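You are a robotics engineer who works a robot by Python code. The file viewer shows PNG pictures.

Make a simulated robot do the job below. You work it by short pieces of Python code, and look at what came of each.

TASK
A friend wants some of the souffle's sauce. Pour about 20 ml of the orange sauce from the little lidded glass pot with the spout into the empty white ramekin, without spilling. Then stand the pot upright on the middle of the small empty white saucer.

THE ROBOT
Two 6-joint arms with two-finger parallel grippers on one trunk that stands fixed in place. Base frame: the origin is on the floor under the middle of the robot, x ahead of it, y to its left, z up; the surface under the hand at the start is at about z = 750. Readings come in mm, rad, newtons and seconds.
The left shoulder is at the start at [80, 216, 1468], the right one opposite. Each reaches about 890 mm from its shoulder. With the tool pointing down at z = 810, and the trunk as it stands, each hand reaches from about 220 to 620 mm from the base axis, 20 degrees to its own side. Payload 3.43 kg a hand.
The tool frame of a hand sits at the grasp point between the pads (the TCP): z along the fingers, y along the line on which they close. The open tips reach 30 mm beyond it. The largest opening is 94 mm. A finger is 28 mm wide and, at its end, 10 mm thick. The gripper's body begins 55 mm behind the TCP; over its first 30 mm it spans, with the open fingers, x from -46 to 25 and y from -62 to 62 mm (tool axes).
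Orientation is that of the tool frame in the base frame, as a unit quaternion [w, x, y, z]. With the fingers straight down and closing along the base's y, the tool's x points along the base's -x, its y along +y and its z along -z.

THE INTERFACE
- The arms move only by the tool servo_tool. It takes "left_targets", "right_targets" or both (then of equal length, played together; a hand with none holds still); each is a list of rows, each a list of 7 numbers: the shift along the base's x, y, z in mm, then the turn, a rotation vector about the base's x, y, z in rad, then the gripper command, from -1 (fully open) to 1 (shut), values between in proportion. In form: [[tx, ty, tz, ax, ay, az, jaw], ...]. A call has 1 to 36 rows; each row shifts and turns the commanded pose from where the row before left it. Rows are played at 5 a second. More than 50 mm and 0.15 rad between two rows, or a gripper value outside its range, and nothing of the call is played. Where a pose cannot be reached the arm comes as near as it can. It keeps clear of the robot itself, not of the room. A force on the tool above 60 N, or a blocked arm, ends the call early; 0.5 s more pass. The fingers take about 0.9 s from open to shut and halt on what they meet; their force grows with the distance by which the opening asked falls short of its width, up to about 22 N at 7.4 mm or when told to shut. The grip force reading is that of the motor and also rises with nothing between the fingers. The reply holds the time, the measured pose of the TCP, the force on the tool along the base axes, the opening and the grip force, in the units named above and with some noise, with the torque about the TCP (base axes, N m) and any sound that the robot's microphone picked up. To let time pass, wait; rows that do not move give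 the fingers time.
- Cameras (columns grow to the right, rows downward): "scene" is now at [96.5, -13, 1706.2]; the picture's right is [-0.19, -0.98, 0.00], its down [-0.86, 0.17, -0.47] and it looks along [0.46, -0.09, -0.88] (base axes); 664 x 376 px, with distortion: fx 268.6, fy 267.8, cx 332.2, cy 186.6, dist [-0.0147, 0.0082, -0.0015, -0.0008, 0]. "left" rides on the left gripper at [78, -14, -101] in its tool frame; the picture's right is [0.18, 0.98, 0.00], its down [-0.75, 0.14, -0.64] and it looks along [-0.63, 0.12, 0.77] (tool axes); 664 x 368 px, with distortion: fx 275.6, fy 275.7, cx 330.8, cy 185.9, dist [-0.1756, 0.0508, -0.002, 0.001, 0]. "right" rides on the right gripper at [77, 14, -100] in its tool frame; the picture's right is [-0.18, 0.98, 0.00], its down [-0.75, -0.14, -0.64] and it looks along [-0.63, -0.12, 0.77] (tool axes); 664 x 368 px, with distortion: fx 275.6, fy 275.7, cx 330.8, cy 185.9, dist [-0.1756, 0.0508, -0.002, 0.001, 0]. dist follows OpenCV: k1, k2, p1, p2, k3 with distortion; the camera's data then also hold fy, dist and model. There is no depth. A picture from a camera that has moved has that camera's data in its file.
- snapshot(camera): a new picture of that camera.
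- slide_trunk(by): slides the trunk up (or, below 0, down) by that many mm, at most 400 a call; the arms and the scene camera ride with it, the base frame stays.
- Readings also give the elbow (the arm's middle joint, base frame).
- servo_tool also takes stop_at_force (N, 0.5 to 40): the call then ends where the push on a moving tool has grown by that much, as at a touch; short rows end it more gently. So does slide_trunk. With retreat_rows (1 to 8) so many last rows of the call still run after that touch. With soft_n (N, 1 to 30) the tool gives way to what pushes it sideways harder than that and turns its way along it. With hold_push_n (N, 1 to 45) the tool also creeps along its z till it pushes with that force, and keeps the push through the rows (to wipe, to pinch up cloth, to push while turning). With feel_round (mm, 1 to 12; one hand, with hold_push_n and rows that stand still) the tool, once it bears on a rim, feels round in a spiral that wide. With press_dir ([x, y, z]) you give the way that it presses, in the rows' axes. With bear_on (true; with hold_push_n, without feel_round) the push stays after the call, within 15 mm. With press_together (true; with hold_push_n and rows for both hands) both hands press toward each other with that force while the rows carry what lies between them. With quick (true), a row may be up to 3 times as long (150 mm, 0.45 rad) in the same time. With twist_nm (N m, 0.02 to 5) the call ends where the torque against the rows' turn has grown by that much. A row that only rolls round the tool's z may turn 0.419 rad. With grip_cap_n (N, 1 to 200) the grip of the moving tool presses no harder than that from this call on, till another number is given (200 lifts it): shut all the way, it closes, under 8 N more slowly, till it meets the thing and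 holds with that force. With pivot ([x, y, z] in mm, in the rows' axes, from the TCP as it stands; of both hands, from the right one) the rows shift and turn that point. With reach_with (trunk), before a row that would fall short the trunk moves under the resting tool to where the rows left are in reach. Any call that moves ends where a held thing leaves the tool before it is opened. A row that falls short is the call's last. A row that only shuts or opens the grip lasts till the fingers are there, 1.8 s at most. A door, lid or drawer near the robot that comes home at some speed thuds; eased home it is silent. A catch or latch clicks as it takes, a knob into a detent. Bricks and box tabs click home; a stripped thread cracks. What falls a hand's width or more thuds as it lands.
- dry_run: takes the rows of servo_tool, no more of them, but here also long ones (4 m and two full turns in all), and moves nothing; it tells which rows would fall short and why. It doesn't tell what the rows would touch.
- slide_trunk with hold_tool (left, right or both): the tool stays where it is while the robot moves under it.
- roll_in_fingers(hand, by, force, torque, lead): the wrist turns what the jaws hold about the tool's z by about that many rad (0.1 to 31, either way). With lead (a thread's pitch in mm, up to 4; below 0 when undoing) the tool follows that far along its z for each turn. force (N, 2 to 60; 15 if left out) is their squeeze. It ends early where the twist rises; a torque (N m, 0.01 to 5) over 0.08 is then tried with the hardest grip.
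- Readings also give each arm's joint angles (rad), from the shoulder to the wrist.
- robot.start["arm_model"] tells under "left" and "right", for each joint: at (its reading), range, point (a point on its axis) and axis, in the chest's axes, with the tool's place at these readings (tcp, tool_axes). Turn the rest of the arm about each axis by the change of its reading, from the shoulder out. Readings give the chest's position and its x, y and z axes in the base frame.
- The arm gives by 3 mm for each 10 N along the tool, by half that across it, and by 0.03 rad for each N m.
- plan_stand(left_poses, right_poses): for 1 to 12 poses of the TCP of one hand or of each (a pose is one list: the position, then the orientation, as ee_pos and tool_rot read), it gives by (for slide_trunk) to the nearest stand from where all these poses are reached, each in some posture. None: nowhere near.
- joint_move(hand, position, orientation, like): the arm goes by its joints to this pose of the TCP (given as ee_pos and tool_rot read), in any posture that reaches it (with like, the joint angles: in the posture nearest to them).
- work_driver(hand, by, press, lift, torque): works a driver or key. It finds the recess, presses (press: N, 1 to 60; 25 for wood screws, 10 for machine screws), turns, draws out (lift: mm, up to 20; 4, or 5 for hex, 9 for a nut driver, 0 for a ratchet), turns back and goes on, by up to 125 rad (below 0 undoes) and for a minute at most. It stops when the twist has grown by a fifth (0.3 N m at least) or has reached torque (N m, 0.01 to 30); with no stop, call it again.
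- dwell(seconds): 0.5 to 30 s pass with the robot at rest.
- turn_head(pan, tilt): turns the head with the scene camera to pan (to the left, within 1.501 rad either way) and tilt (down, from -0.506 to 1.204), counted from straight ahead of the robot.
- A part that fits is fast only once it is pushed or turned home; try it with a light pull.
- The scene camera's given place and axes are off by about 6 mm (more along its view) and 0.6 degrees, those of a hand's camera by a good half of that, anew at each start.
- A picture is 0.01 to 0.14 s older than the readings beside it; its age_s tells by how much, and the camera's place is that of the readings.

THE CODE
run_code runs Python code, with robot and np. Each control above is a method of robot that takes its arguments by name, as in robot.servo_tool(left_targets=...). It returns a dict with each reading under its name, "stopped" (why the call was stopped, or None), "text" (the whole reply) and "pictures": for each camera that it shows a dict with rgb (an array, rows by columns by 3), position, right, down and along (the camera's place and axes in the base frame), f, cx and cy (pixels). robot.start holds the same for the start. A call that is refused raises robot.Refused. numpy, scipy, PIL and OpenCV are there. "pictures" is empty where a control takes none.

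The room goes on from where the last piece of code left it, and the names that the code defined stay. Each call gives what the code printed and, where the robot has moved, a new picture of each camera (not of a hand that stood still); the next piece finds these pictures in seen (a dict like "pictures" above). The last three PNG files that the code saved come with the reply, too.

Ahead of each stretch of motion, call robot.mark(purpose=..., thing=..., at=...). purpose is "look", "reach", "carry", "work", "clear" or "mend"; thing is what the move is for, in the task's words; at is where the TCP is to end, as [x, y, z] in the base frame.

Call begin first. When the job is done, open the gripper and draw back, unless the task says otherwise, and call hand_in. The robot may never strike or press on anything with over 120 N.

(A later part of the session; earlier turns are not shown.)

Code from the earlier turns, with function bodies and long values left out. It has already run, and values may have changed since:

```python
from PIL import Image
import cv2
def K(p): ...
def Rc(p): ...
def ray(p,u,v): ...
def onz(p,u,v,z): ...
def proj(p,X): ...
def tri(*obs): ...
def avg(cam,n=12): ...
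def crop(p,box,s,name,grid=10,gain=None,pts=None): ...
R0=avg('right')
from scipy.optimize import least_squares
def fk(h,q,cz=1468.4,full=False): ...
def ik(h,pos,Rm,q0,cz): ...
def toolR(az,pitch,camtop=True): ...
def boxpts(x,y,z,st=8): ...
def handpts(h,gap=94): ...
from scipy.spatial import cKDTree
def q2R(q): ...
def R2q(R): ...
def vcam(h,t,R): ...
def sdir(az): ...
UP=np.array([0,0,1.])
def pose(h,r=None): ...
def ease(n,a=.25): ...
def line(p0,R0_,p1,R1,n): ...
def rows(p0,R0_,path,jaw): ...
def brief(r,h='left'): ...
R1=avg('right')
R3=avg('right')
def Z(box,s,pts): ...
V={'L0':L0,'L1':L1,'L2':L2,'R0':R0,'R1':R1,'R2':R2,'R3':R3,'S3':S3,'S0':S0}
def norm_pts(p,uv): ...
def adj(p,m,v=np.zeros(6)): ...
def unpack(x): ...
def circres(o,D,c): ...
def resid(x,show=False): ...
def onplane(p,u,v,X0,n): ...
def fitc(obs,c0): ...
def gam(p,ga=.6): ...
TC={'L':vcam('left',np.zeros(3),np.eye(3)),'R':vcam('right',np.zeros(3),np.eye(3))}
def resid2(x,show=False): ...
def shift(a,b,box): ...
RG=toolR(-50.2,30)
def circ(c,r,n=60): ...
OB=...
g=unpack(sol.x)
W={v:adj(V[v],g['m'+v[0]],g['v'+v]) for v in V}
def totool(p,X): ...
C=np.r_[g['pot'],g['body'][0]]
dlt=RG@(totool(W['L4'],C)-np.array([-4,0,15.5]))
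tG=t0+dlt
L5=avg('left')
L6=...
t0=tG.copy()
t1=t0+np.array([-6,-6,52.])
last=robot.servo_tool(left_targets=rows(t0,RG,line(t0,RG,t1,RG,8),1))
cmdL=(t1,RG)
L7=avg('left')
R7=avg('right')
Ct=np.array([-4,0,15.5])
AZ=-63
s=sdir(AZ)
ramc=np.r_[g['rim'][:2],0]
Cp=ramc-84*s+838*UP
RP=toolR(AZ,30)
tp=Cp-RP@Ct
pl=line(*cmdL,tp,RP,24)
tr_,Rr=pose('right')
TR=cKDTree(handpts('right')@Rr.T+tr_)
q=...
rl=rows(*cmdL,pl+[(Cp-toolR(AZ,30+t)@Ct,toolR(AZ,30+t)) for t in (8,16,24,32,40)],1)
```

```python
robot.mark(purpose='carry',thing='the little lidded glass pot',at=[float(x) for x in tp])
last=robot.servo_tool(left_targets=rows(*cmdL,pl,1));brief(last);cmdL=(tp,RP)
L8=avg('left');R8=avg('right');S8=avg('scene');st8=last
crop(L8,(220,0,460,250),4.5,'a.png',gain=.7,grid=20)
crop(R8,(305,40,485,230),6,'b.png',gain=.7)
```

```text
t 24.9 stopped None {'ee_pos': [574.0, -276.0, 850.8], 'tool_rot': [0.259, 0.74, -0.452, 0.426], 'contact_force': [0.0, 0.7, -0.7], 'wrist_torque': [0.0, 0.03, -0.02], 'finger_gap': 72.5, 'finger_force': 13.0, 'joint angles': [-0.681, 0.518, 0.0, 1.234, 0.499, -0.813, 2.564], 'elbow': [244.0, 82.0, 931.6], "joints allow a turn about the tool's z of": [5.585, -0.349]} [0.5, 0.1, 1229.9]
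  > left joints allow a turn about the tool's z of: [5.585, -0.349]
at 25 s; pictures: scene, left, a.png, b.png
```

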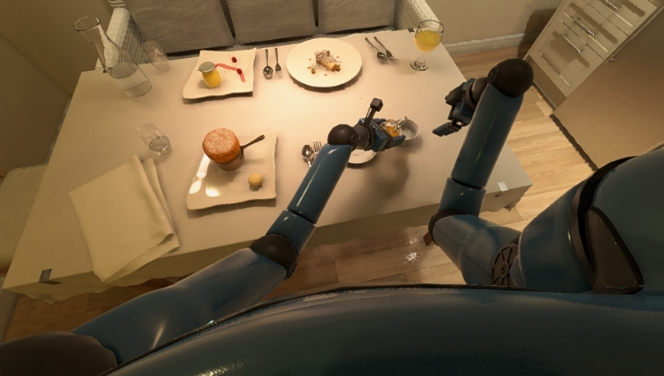

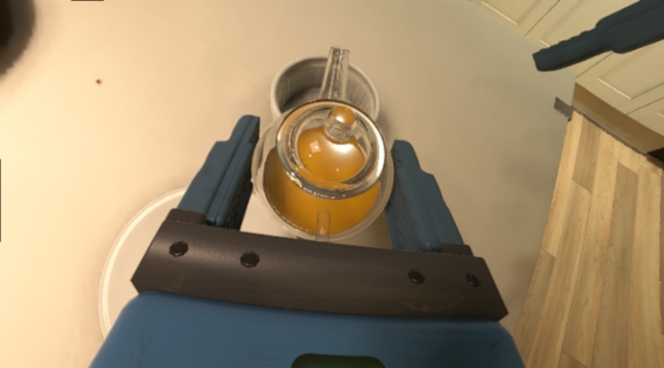

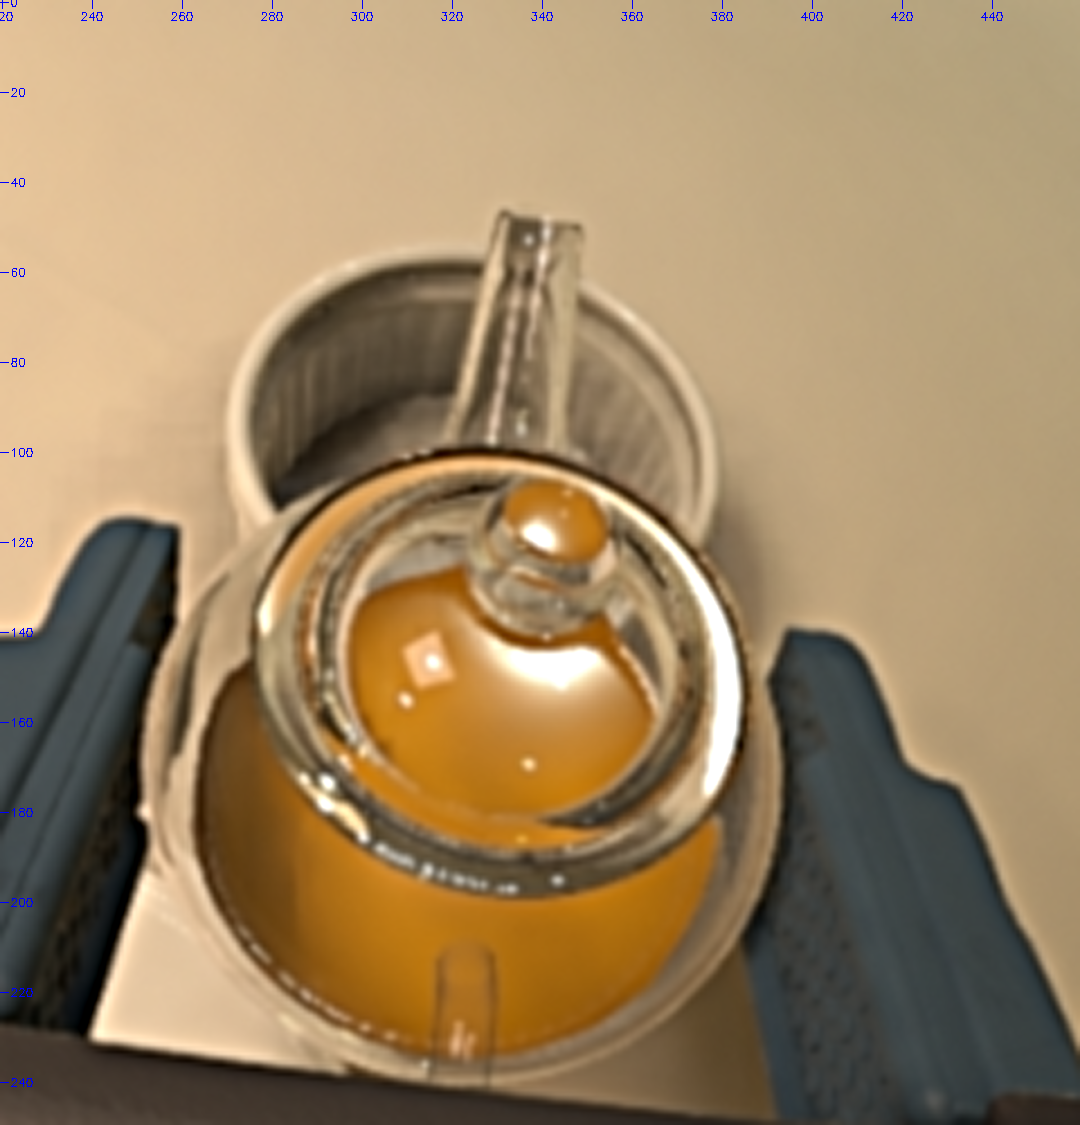

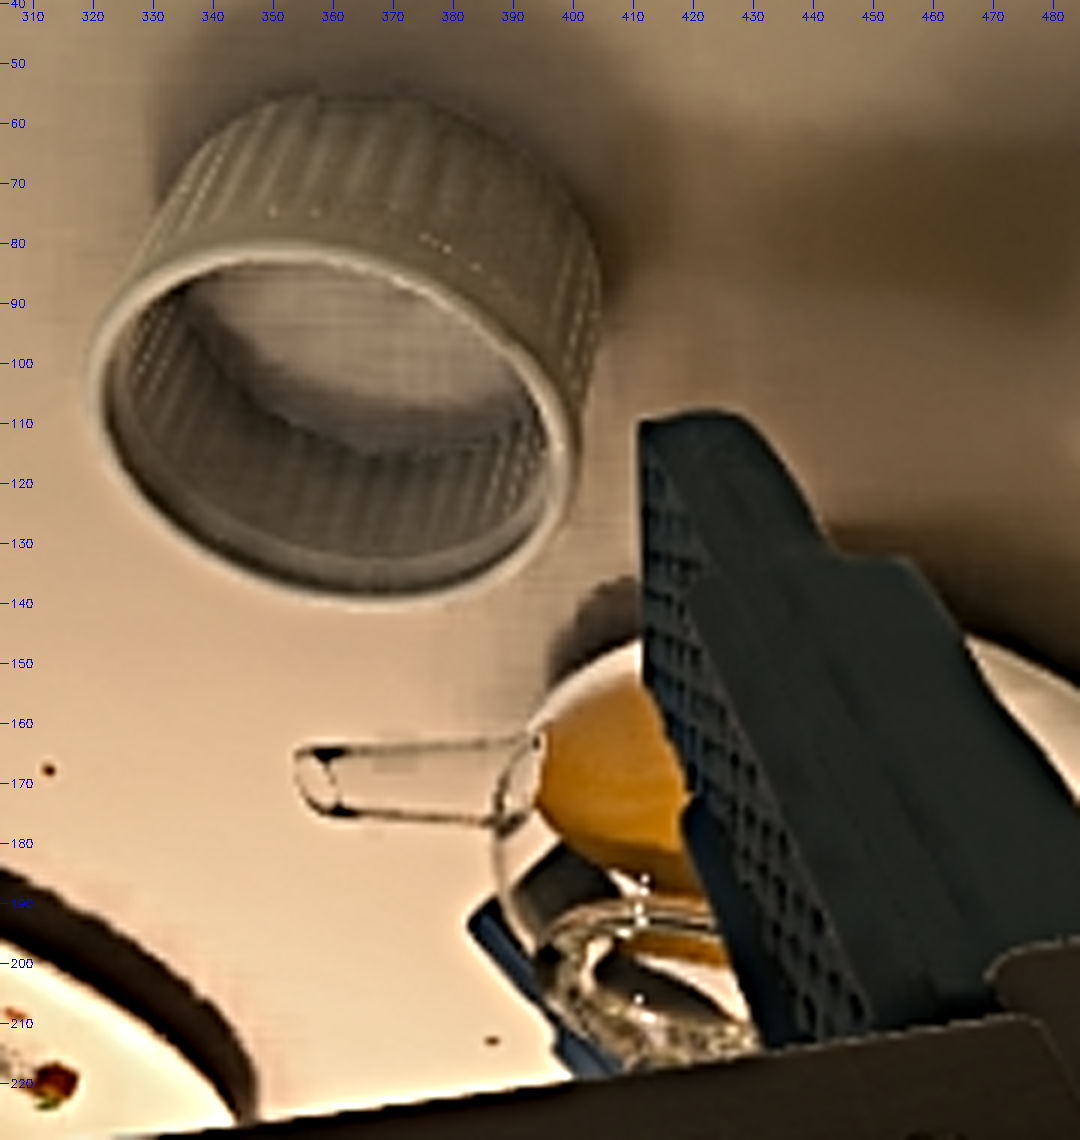

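```python
V['L8']=L8
OB+=[('L8','rim',Z((220,0),4.5,[(258,505),(238,430),(262,345),(330,283),(420,252),(480,251),(600,293),(672,360),(710,450),(706,520)]))]
NP=[norm_pts(V[v],uv) for v,k,uv in OB]
G={k:list(v) for k,v in g.items()};G['vL8']=[0]*6
sol=least_squares(resid2,np.concatenate([np.array(v,float) for v in G.values()]),x_scale='jac')
g=unpack(sol.x);sd=unpack(np.sqrt(np.diag(np.linalg.inv(sol.jac.T@sol.jac))))
for k in ('rim','sring','sout','body','vL8'):print(k,g[k],sd[k])
W={v:adj(V[v],g['m'+v[0]],g['v'+v]) for v in V};TL=adj(TC['L'],g['mL'])
print(shift(R3,R8,(315,70,405,142)))
X,e=tri((W['L8'],339.7,48.5),(W['R3'],357.5,169.5));ramc=np.r_[g['rim'][:2],0];nl=np.cross(UP,s)
print('tip',X,e,(X-ramc)@s,(X-ramc)@nl,totool(W['L8'],X))
fl=[(W['R3'],Z((305,40),9,[(400,615),(450,645),(540,672),(630,683),(700,675),(770,652)])),(W['R0'],Z((290,15),5,[(160,570),(200,600),(260,615),(320,607),(370,580)])),(W['L8'],Z((220,0),4.5,[(280,480),(320,432),(380,400),(440,392)]))]
for r in (34,36,38,40):
    print(r,[round(least_squares(lambda z:circres(p['position'],norm_pts(p,uv)@Rc(p),np.r_[ramc[:2],z,r]),[755.]).x[0],1) for p,uv in fl])
ob=Z((305,40),9,[(310,205),(400,155),(540,138),(680,165),(790,225),(870,305),(905,400)])
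print('base',least_squares(lambda z:circres(W['R3']['position'],norm_pts(W['R3'],ob)@Rc(W['R3']),np.r_[ramc[:2],z]),[750.,40]).x)
crop(R0,(305,78,385,162),12,'a.png',gain=1,grid=5)
crop(R1,(333,15,420,105),11,'b.png',gain=1,grid=5)
```

```text
rim [ 617.403 -360.252  793.794   42.272] [0.879 0.727 1.35  0.268]
sring [ 608.585 -192.089  751.411   33.203] [0.845 0.812 1.278 0.238]
sout [ 608.713 -191.931  766.307   74.311] [0.846 0.809 1.234 0.298]
body [782.257  36.651  31.814] [1.19  0.187 0.705]
vL8 [ 0.157  0.088  0.599 -0.    -0.     0.   ] [0.737 0.897 0.826 0.001 0.001 0.001]
[-0.292  0.507]
tip [ 610.065 -344.58   858.677] [0.3, 0.3] -17.294281497303608 0.576614125224375 [46.872 -0.356 62.069]
34 [np.float64(762.2), np.float64(762.8), np.float64(763.5)]
36 [np.float64(760.0), np.float64(758.6), np.float64(760.3)]
38 [np.float64(757.8), np.float64(754.5), np.float64(757.1)]
40 [np.float64(755.6), np.float64(750.4), np.float64(753.9)]
base [752.487  43.921]
at 25 s; pictures: a.png, b.png
```

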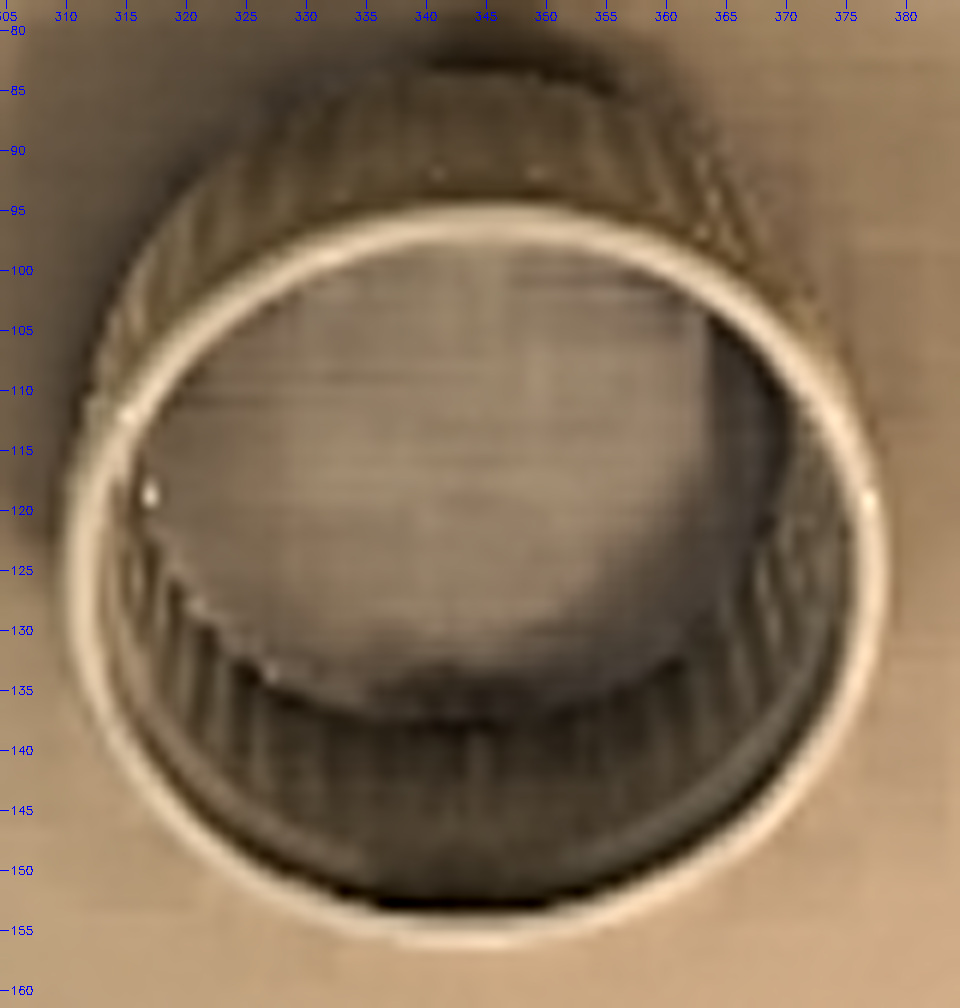

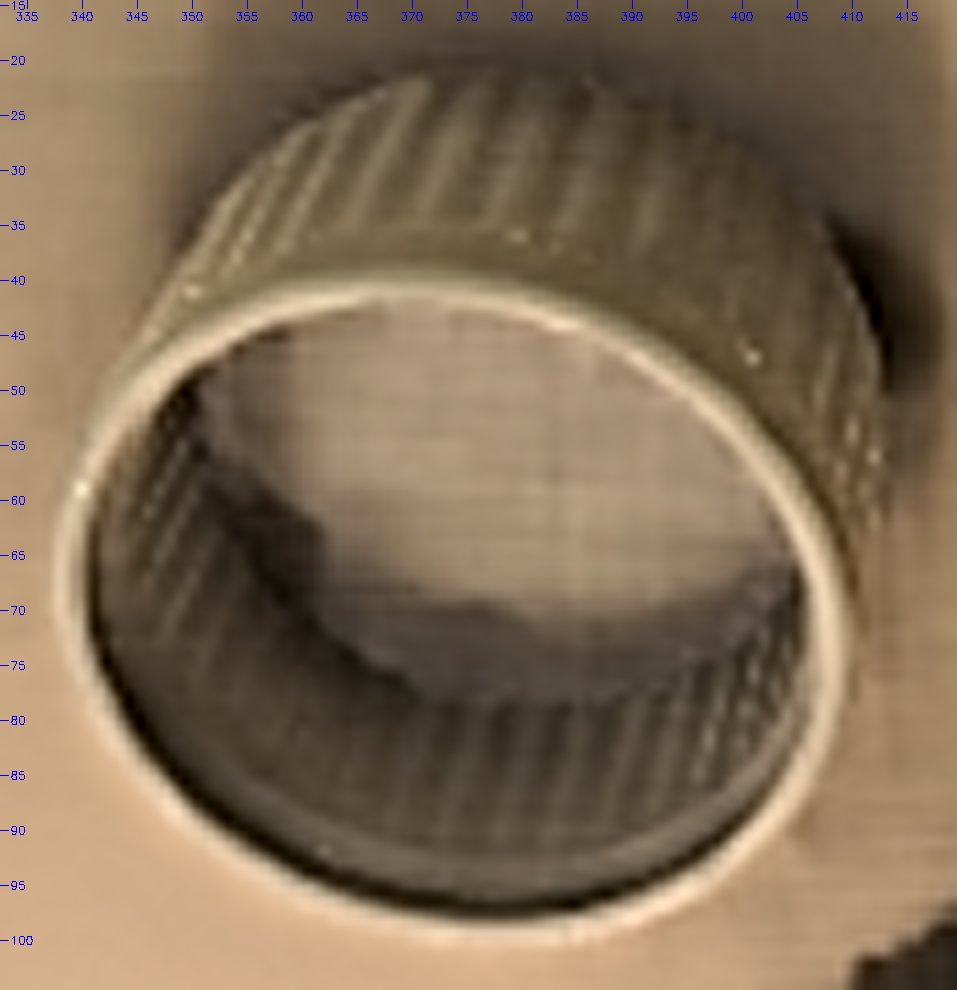

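```python
def fitrim(p,uv,c0=None):
    # shift the camera so that the rim of the model meets the clicked rim
    f=lambda d:circres(p['position'],norm_pts(p,uv-d)@Rc(p),g['rim'])
    return least_squares(f,[0,0.]).x
r0rim=Z((305,78),12,[(82,580),(120,425),(220,310),(350,243),(480,220),(620,243),(750,325),(840,440),(873,570),(840,715),(750,835),(620,912),(480,932),(330,903),(200,820),(112,705)])
r0fl=Z((305,78),12,[(143,460),(160,545),(205,620),(280,688),(370,718),(460,722),(560,710),(660,670),(730,605),(775,520),(790,440)])
r1rim=Z((333,15),11,[(68,570),(105,445),(200,345),(310,298),(420,287),(560,318),(690,395),(785,505),(830,650),(800,785),(720,870),(610,920),(490,932),(350,900),(210,815),(110,700)])
r1fl=Z((333,15),11,[(200,410),(215,470),(330,640),(410,695),(520,708),(620,695),(700,665),(760,620),(795,575)])
for v,a,b in (('R0',r0rim,r0fl),('R1',r1rim,r1fl)):
    p=W[v];d=fitrim(p,a);print(v,d,least_squares(lambda z:circres(p['position'],norm_pts(p,b-d)@Rc(p),np.r_[ramc[:2],z]),[757.,37]).x)
gx=np.mgrid[-35:35:.5,-35:35:.5,-23:30:.5].reshape(3,-1).T+.25
IN=gx[(gx[:,0]**2+gx[:,1]**2)/34.**2+gx[:,2]**2/29.3**2<1]
V0=(IN[:,2]<-9.5).sum()*.125/1000;print('V0',V0)
def hgt(X,t):t=np.radians(t);return X[...,2]*np.cos(t)-X[...,0]*np.sin(t)
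lip=np.array([68.7,0,16.1])
print([(t,round(V0-(hgt(IN,t)<hgt(lip,t)).sum()*.125/1000,1)) for t in range(17,36)])
def pourpose(t):
    u=min(1,t/17);Cc=ramc-(84-4*u)*s+(838-8*u)*UP;R=toolR(AZ,30+t);return Cc-R@Ct,R
tilt=0
def tiltto(t,n,still=0):
    global tilt,last,cmdL
    pl=[pourpose(tilt+(t-tilt)*u) for u in (ease(n) if n>3 else np.arange(1,n+1)/n)];pl+=[pl[-1]]*still
    last=robot.servo_tool(left_targets=rows(*cmdL,pl,1));cmdL=pl[-1];tilt=t
    R=pose('left')[1];print('t',last['time_s'],'tilt',t,round(np.degrees(np.arcsin(-R[2,2]))-30,2),last['stopped'],last['left_ee_pos'],last['left_contact_force'],[l for l in last['text'].split('\n') if 'sound' in l or 'heard' in l])
robot.mark(purpose='work',thing='pour the orange sauce into the white ramekin',at=[float(x) for x in pourpose(27)[0]])
tiltto(17,8)
L9=avg('left');R9=avg('right')
crop(L9,(220,0,460,250),4.5,'a.png',gain=.7,grid=20)
crop(R9,(305,40,445,200),7,'b.png',gain=.7)
```

```text
R0 [ 0.206 -0.04 ] [755.558  37.985]
R1 [-0.336  1.24 ] [758.464  36.201]
V0 33.0755
[(17, np.float64(-16.7)), (18, np.float64(-12.4)), (19, np.float64(-8.3)), (20, np.float64(-4.3)), (21, np.float64(-0.4)), (22, np.float64(3.4)), (23, np.float64(7.0)), (24, np.float64(10.4)), (25, np.float64(13.7)), (26, np.float64(16.6)), (27, np.float64(19.2)), (28, np.float64(21.6)), (29, np.float64(23.7)), (30, np.float64(25.5)), (31, np.float64(27.1)), (32, np.float64(28.5)), (33, np.float64(29.7)), (34, np.float64(30.6)), (35, np.float64(31.4))]
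t 26.9 tilt 17 16.8 None [579.3, -280.5, 845.2] [0.9, -0.2, -0.6] []
at 27 s; pictures: scene, left, a.png, b.png
```

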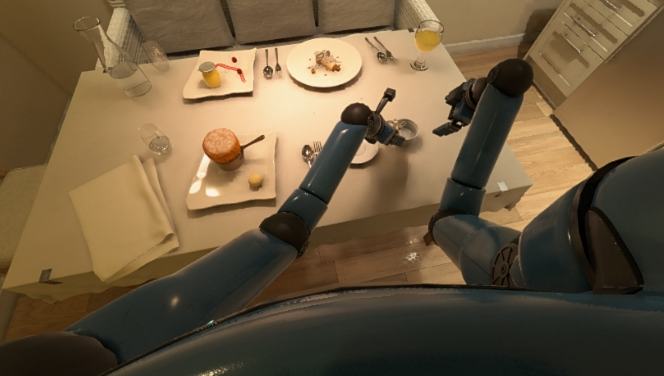

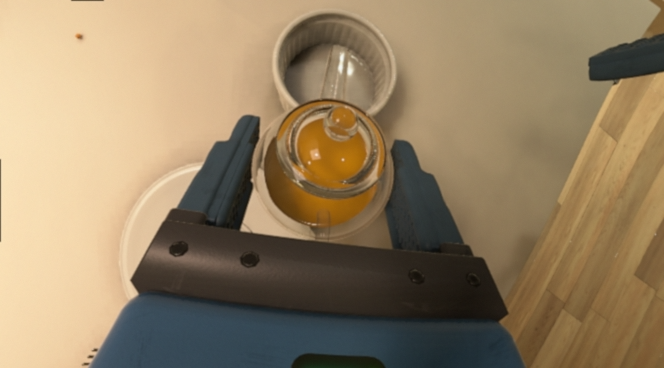

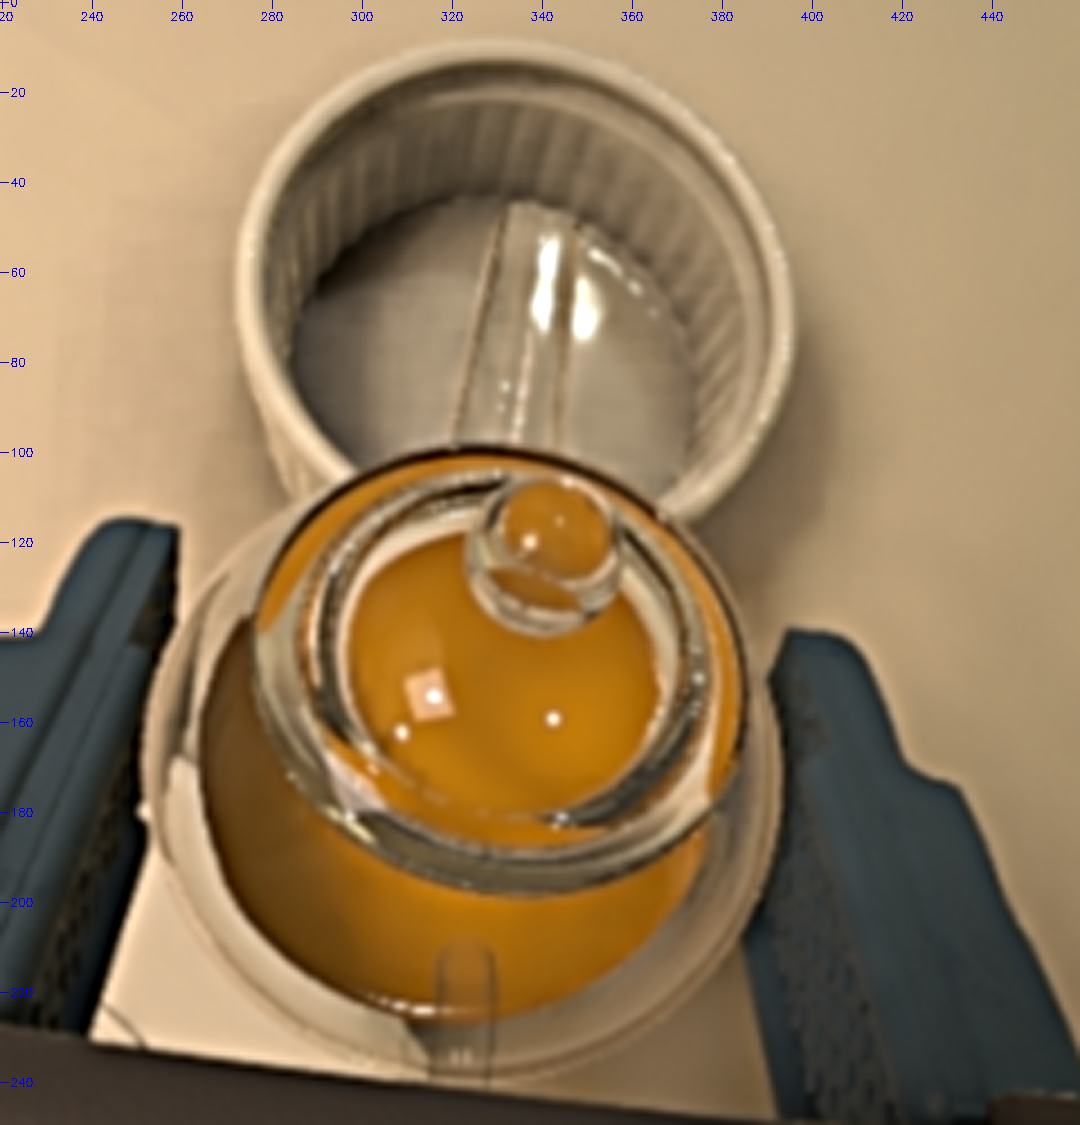

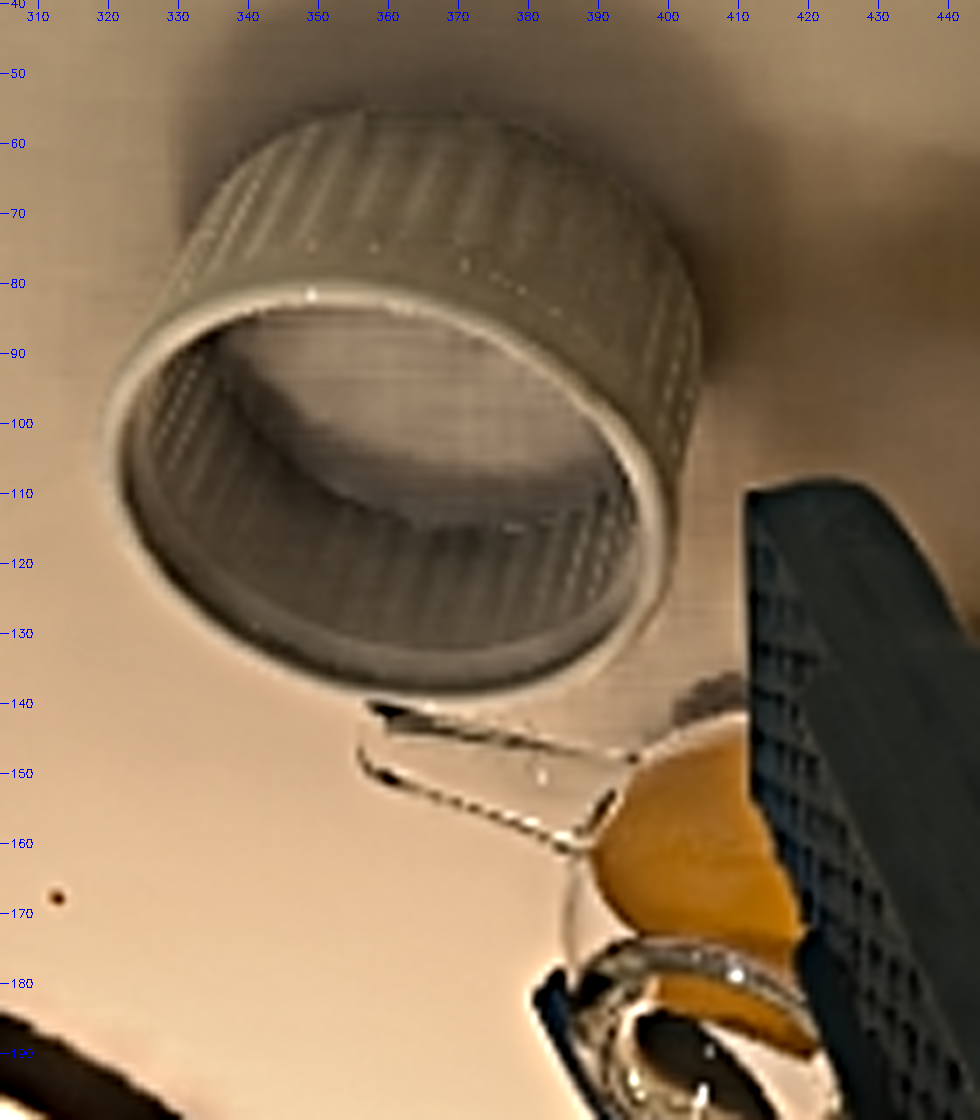

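```python
l9rim=Z((220,0),4.5,[(247,300),(272,185),(345,100),(430,58),(510,48),(610,73),(700,138),(765,230),(785,330),(765,425),(715,490),(320,465),(270,390)])
l9fl=Z((220,0),4.5,[(291,370),(305,305),(350,245),(410,205),(470,193),(600,235),(660,295),(692,370),(696,430),(680,485)])
p=adj(L9,g['mL']);d=fitrim(p,l9rim);print(d,least_squares(lambda z:circres(p['position'],norm_pts(p,l9fl-d)@Rc(p),np.r_[ramc[:2],z]),[757.,37]).x)
def oidx(p):
    a=np.asarray(p['rgb'],np.float32);return (a[...,0]-a[...,2])/(a.sum(2)+10)
MR=np.zeros((368,664),np.uint8);cv2.fillPoly(MR,[proj(W['R3'],circ(g['rim'][:3],42)).round().astype(np.int32)],1)
def orange(p): return int(((cv2.GaussianBlur(oidx(p),(0,0),.7)>.33)&(MR>0)).sum())
print(orange(R9));log=[]
for t,n in ((21,4),(22,3),(23,3),(24,3),(25,3)):
    tiltto(t,n);p=robot.snapshot(camera='right')['pictures']['right'];log.append((last['time_s'],t,p,last['pictures']['left']));print(orange(p))
    if orange(p)>5:break
crop(p,(305,40,445,200),7,'b.png',gain=.5)
```

```text
[-0.431  3.359] [759.142  37.24 ]
0
t 28.1 tilt 21 21.32 None [579.0, -282.3, 845.1] [0.9, 0.3, -0.9] []
Traceback (most recent call last):
  File "code27", line 11, in <module>
    tiltto(t,n);p=robot.snapshot(camera='right')['pictures']['right'];log.append((last['time_s'],t,p,last['pictures']['left']));print(orange(p))
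                                                                                                     ~~~~~~~~~~~~~~~~^^^^^^^^
KeyError: 'left'
at 28 s; pictures: scene, left
```

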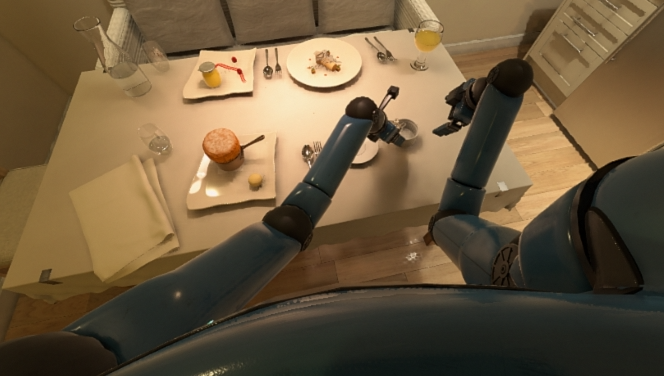

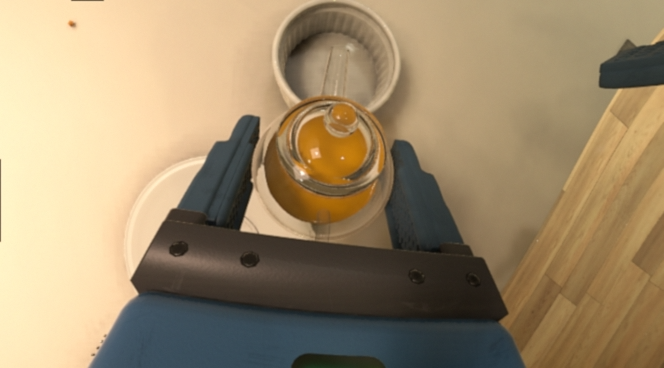

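```python
def snap(c): return robot.snapshot(camera=c)['pictures'][c]
L10=avg('left',6);print(shift(L9,L10,(318,100,362,142)),shift(L9,L10,(320,42,355,60)))
for t,n in ((22,3),(23,3),(24,3),(25,3)):
    tiltto(t,n);p=snap('right');pl_=snap('left');log.append((last['time_s'],t,p,pl_));print(orange(p))
    if orange(p)>5:break
crop(p,(305,40,445,200),7,'b.png',gain=.5)
crop(pl_,(220,0,460,250),4.5,'a.png',gain=.5,grid=20)
```

```text
Traceback (most recent call last):
  File "code28", line 3, in <module>
    L10=avg('left',6);print(shift(L9,L10,(318,100,362,142)),shift(L9,L10,(320,42,355,60)))
                                                            ~~~~~^^^^^^^^^^^^^^^^^^^^^^^^
  File "code18", line 15, in shift
    return cv2.findTransformECC(A,B,np.eye(2,3,dtype=np.float32),cv2.MOTION_TRANSLATION,(3,200,1e-7),None,3)[1][:,2]
           ~~~~~~~~~~~~~~~~~~~~^^^^^^^^^^^^^^^^^^^^^^^^^^^^^^^^^^^^^^^^^^^^^^^^^^^^^^^^^^^^^^^^^^^^^^^^^^^^^
cv2.error: OpenCV(4.12.0) /io/opencv/modules/video/src/ecc.cpp:574: error: (-7:Iterations do not converge) NaN encountered. in function 'findTransformECC'
at 28 s; pictures: none, as the robot has not moved
```

```python
for t,n in ((22,3),(23,3),(24,3),(25,3)):
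    tiltto(t,n);p=snap('right');pl_=snap('left');log.append((last['time_s'],t,p,pl_));print(orange(p))
    if orange(p)>5:break
crop(p,(305,40,445,200),7,'b.png',gain=.5)
crop(pl_,(220,0,460,250),4.5,'a.png',gain=.5,grid=20)
```

```text
t 28.8 tilt 22 21.97 None [578.5, -282.7, 844.7] [0.2, -0.6, -1.1] []
0
t 29.7 tilt 23 23.19 None [578.0, -283.6, 845.4] [0.4, 0.1, -1.6] []
0
t 30.6 tilt 24 23.94 None [577.9, -283.1, 844.9] [0.2, -0.3, -0.2] []
0
t 31.4 tilt 25 25.21 None [577.8, -284.0, 845.1] [-0.7, 0.3, -1.0] []
0
at 31 s; pictures: scene, left, b.png, a.png
```

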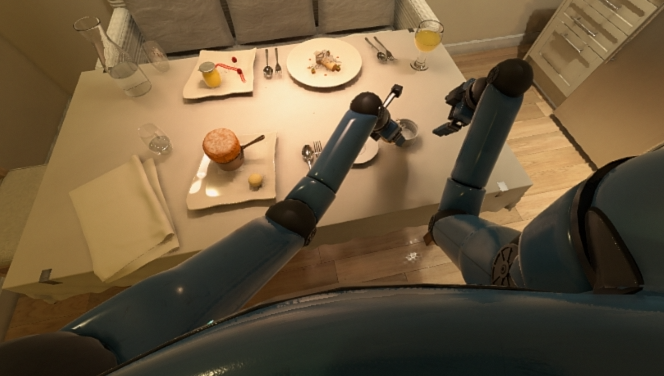

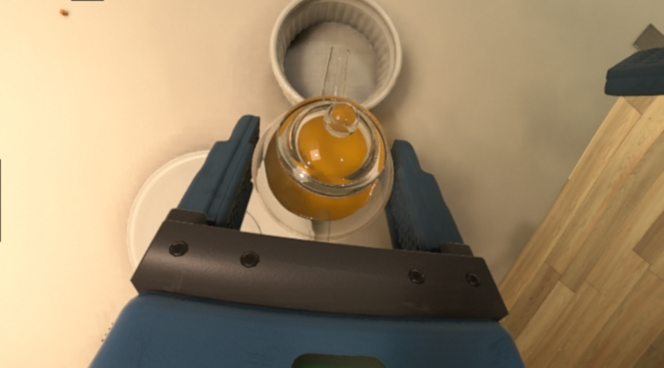

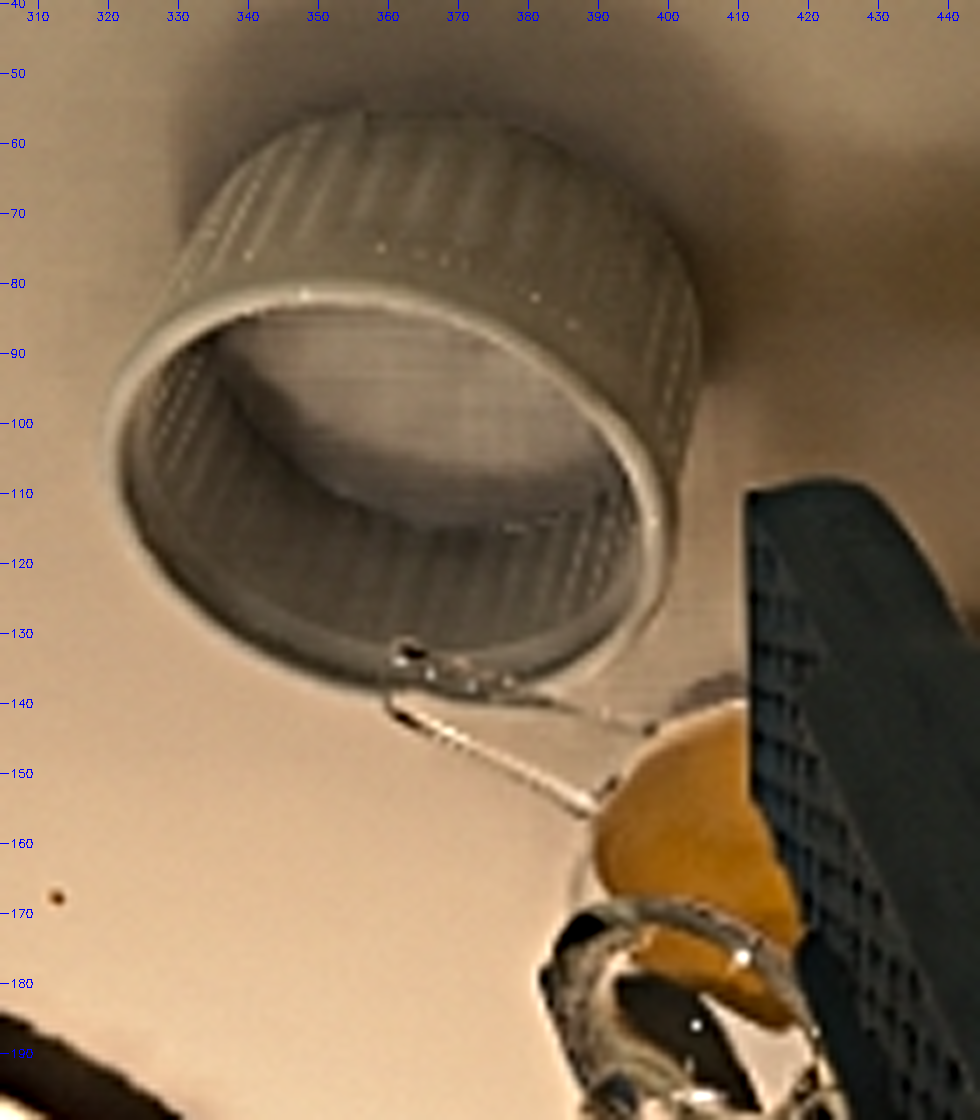

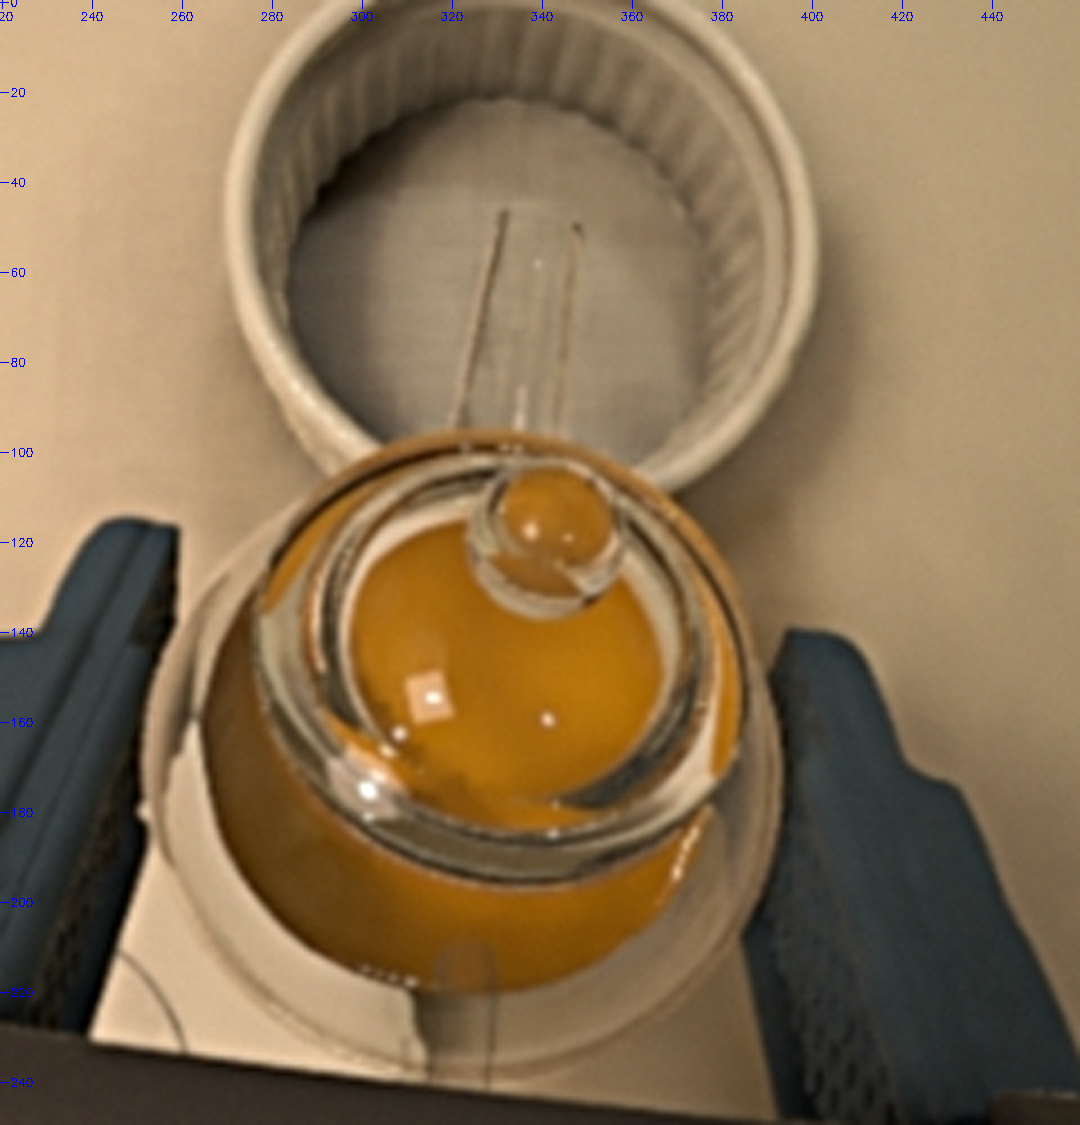

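```python
L11=avg('left');R11=avg('right')
for t,n in ((26,3),(27,3),(28,3),(29,3),(30,3)):
    tiltto(t,n);p=snap('right');pl_=snap('left');log.append((last['time_s'],t,p,pl_));print(orange(p))
    if orange(p)>5:break
crop(p,(305,40,445,200),7,'b.png',gain=.5)
crop(pl_,(220,0,460,250),4.5,'a.png',gain=.5,grid=20)
```

```text
t 32.4 tilt 26 25.95 None [578.4, -283.5, 845.2] [0.1, 0.9, -1.5] []
0
t 33.3 tilt 27 27.07 None [578.8, -285.1, 846.0] [-0.3, -0.1, -1.1] []
0
t 34.1 tilt 28 27.73 None [579.1, -283.7, 844.5] [0.7, -0.5, -1.0] []
0
t 34.8 tilt 29 28.66 None [578.8, -283.9, 844.5] [0.4, -0.1, -1.8] []
21
at 35 s; pictures: scene, left, b.png, a.png
```

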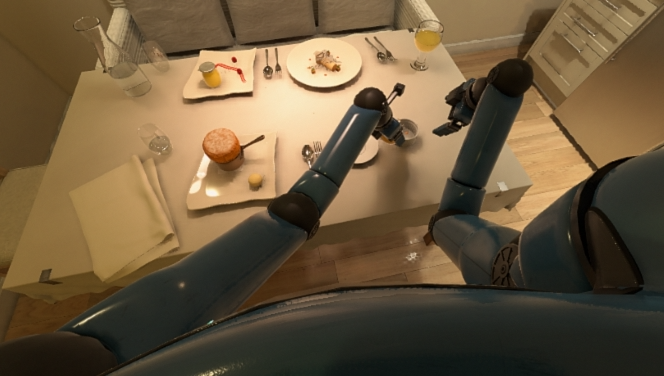

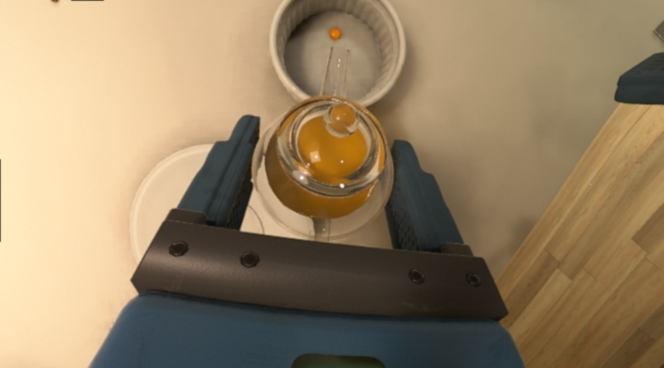

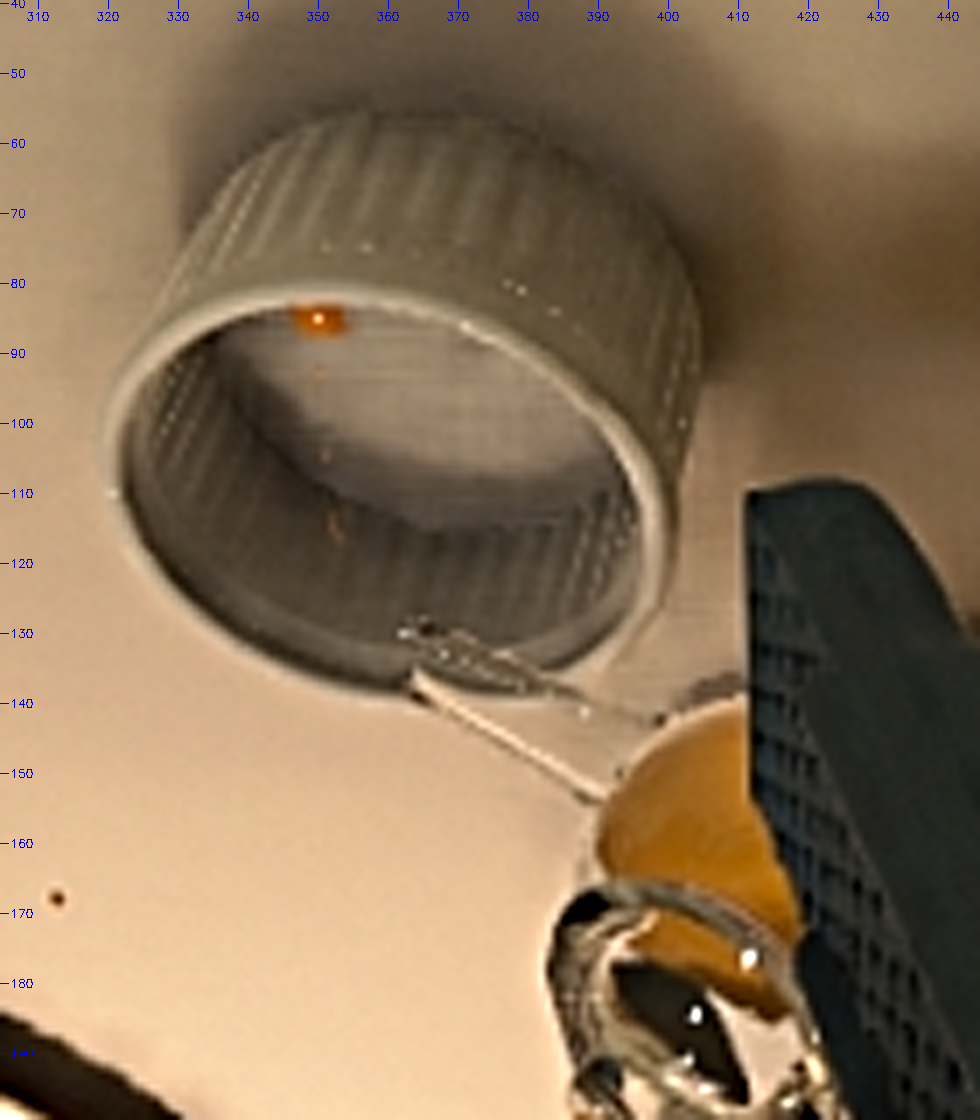

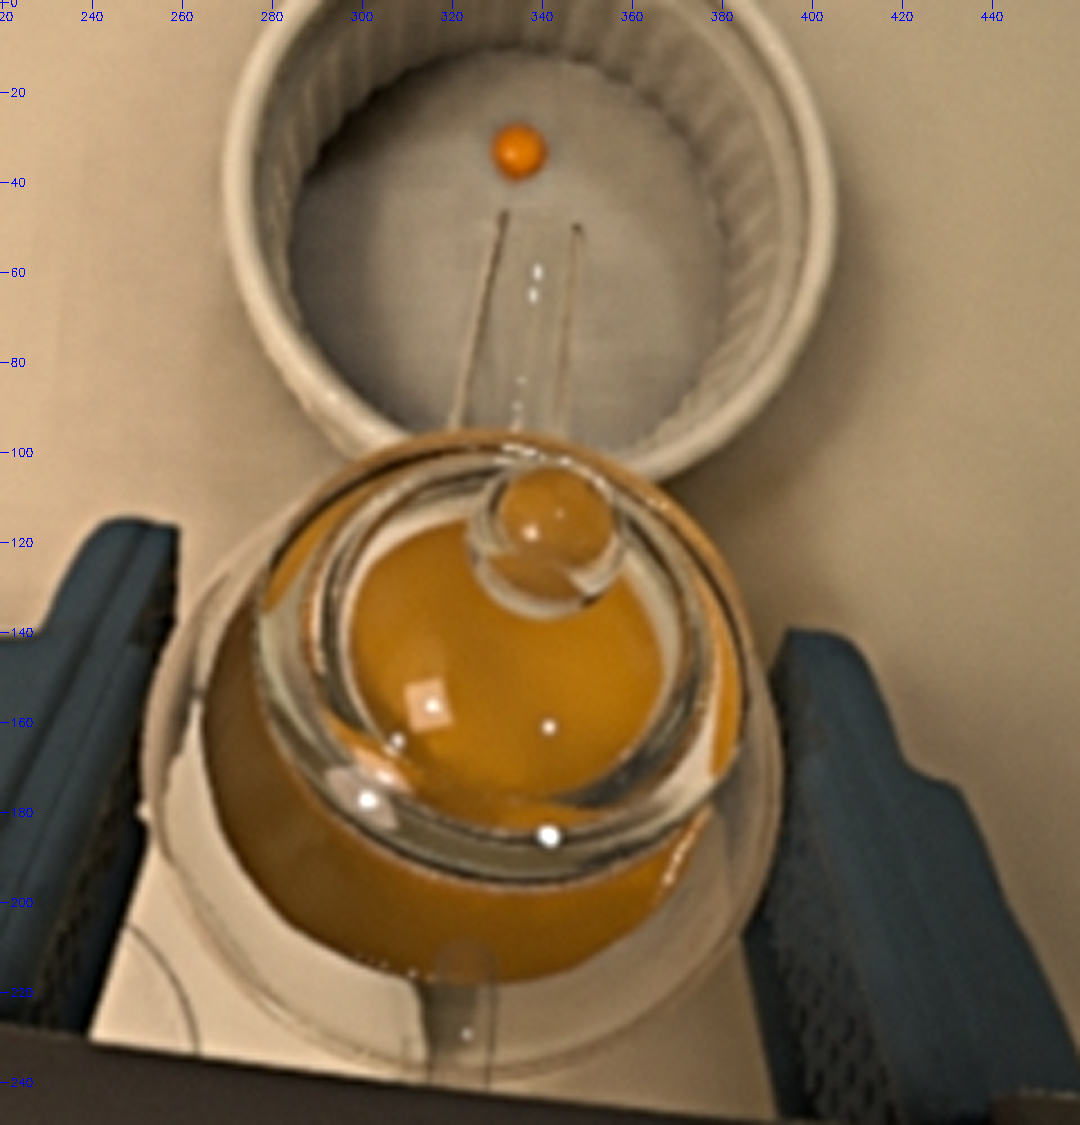

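```python
X=onz(adj(pl_,g['mL']),335,33,758);print('landing',(X-ramc)@s,(X-ramc)@nl)
def pourpose(t):
    u=min(1,t/17);e=max(0,t-29);Cc=ramc-(84-4*u+min(e,5))*s+(838-8*u+.5*e)*UP;R=toolR(AZ,30+t);return Cc-R@Ct,R
def rec():
    log.append((last['time_s'],tilt,snap('right'),snap('left')));return log[-1]
def sheet(items,name):
    ims=[]
    for t,ti,pr_,pl_ in items:
        a=cv2.resize(np.asarray(pr_['rgb']).astype(np.uint8)[70:190,310:450],None,fx=2.5,fy=2.5,interpolation=cv2.INTER_CUBIC)
        b=cv2.resize(np.asarray(pl_['rgb']).astype(np.uint8)[0:240,258:398],None,fx=2.5,fy=2.5,interpolation=cv2.INTER_CUBIC)
        im=np.vstack([a,b]).copy();cv2.putText(im,f'{t} s {ti}',(5,15),0,.5,(0,0,255),1);ims.append(im)
    Image.fromarray(np.hstack(ims)).save(name)
tiltto(32,5);rec()
for i in range(3):
    last=robot.dwell(seconds=1);rec()
sheet(log[-4:],'a.png')
```

```text
landing 16.990600464202156 2.044902437478188
t 37.7 tilt 32 32.02 None [578.1, -284.1, 846.5] [0.7, -0.5, -1.4] []
at 41 s; pictures: scene, left, a.png
```

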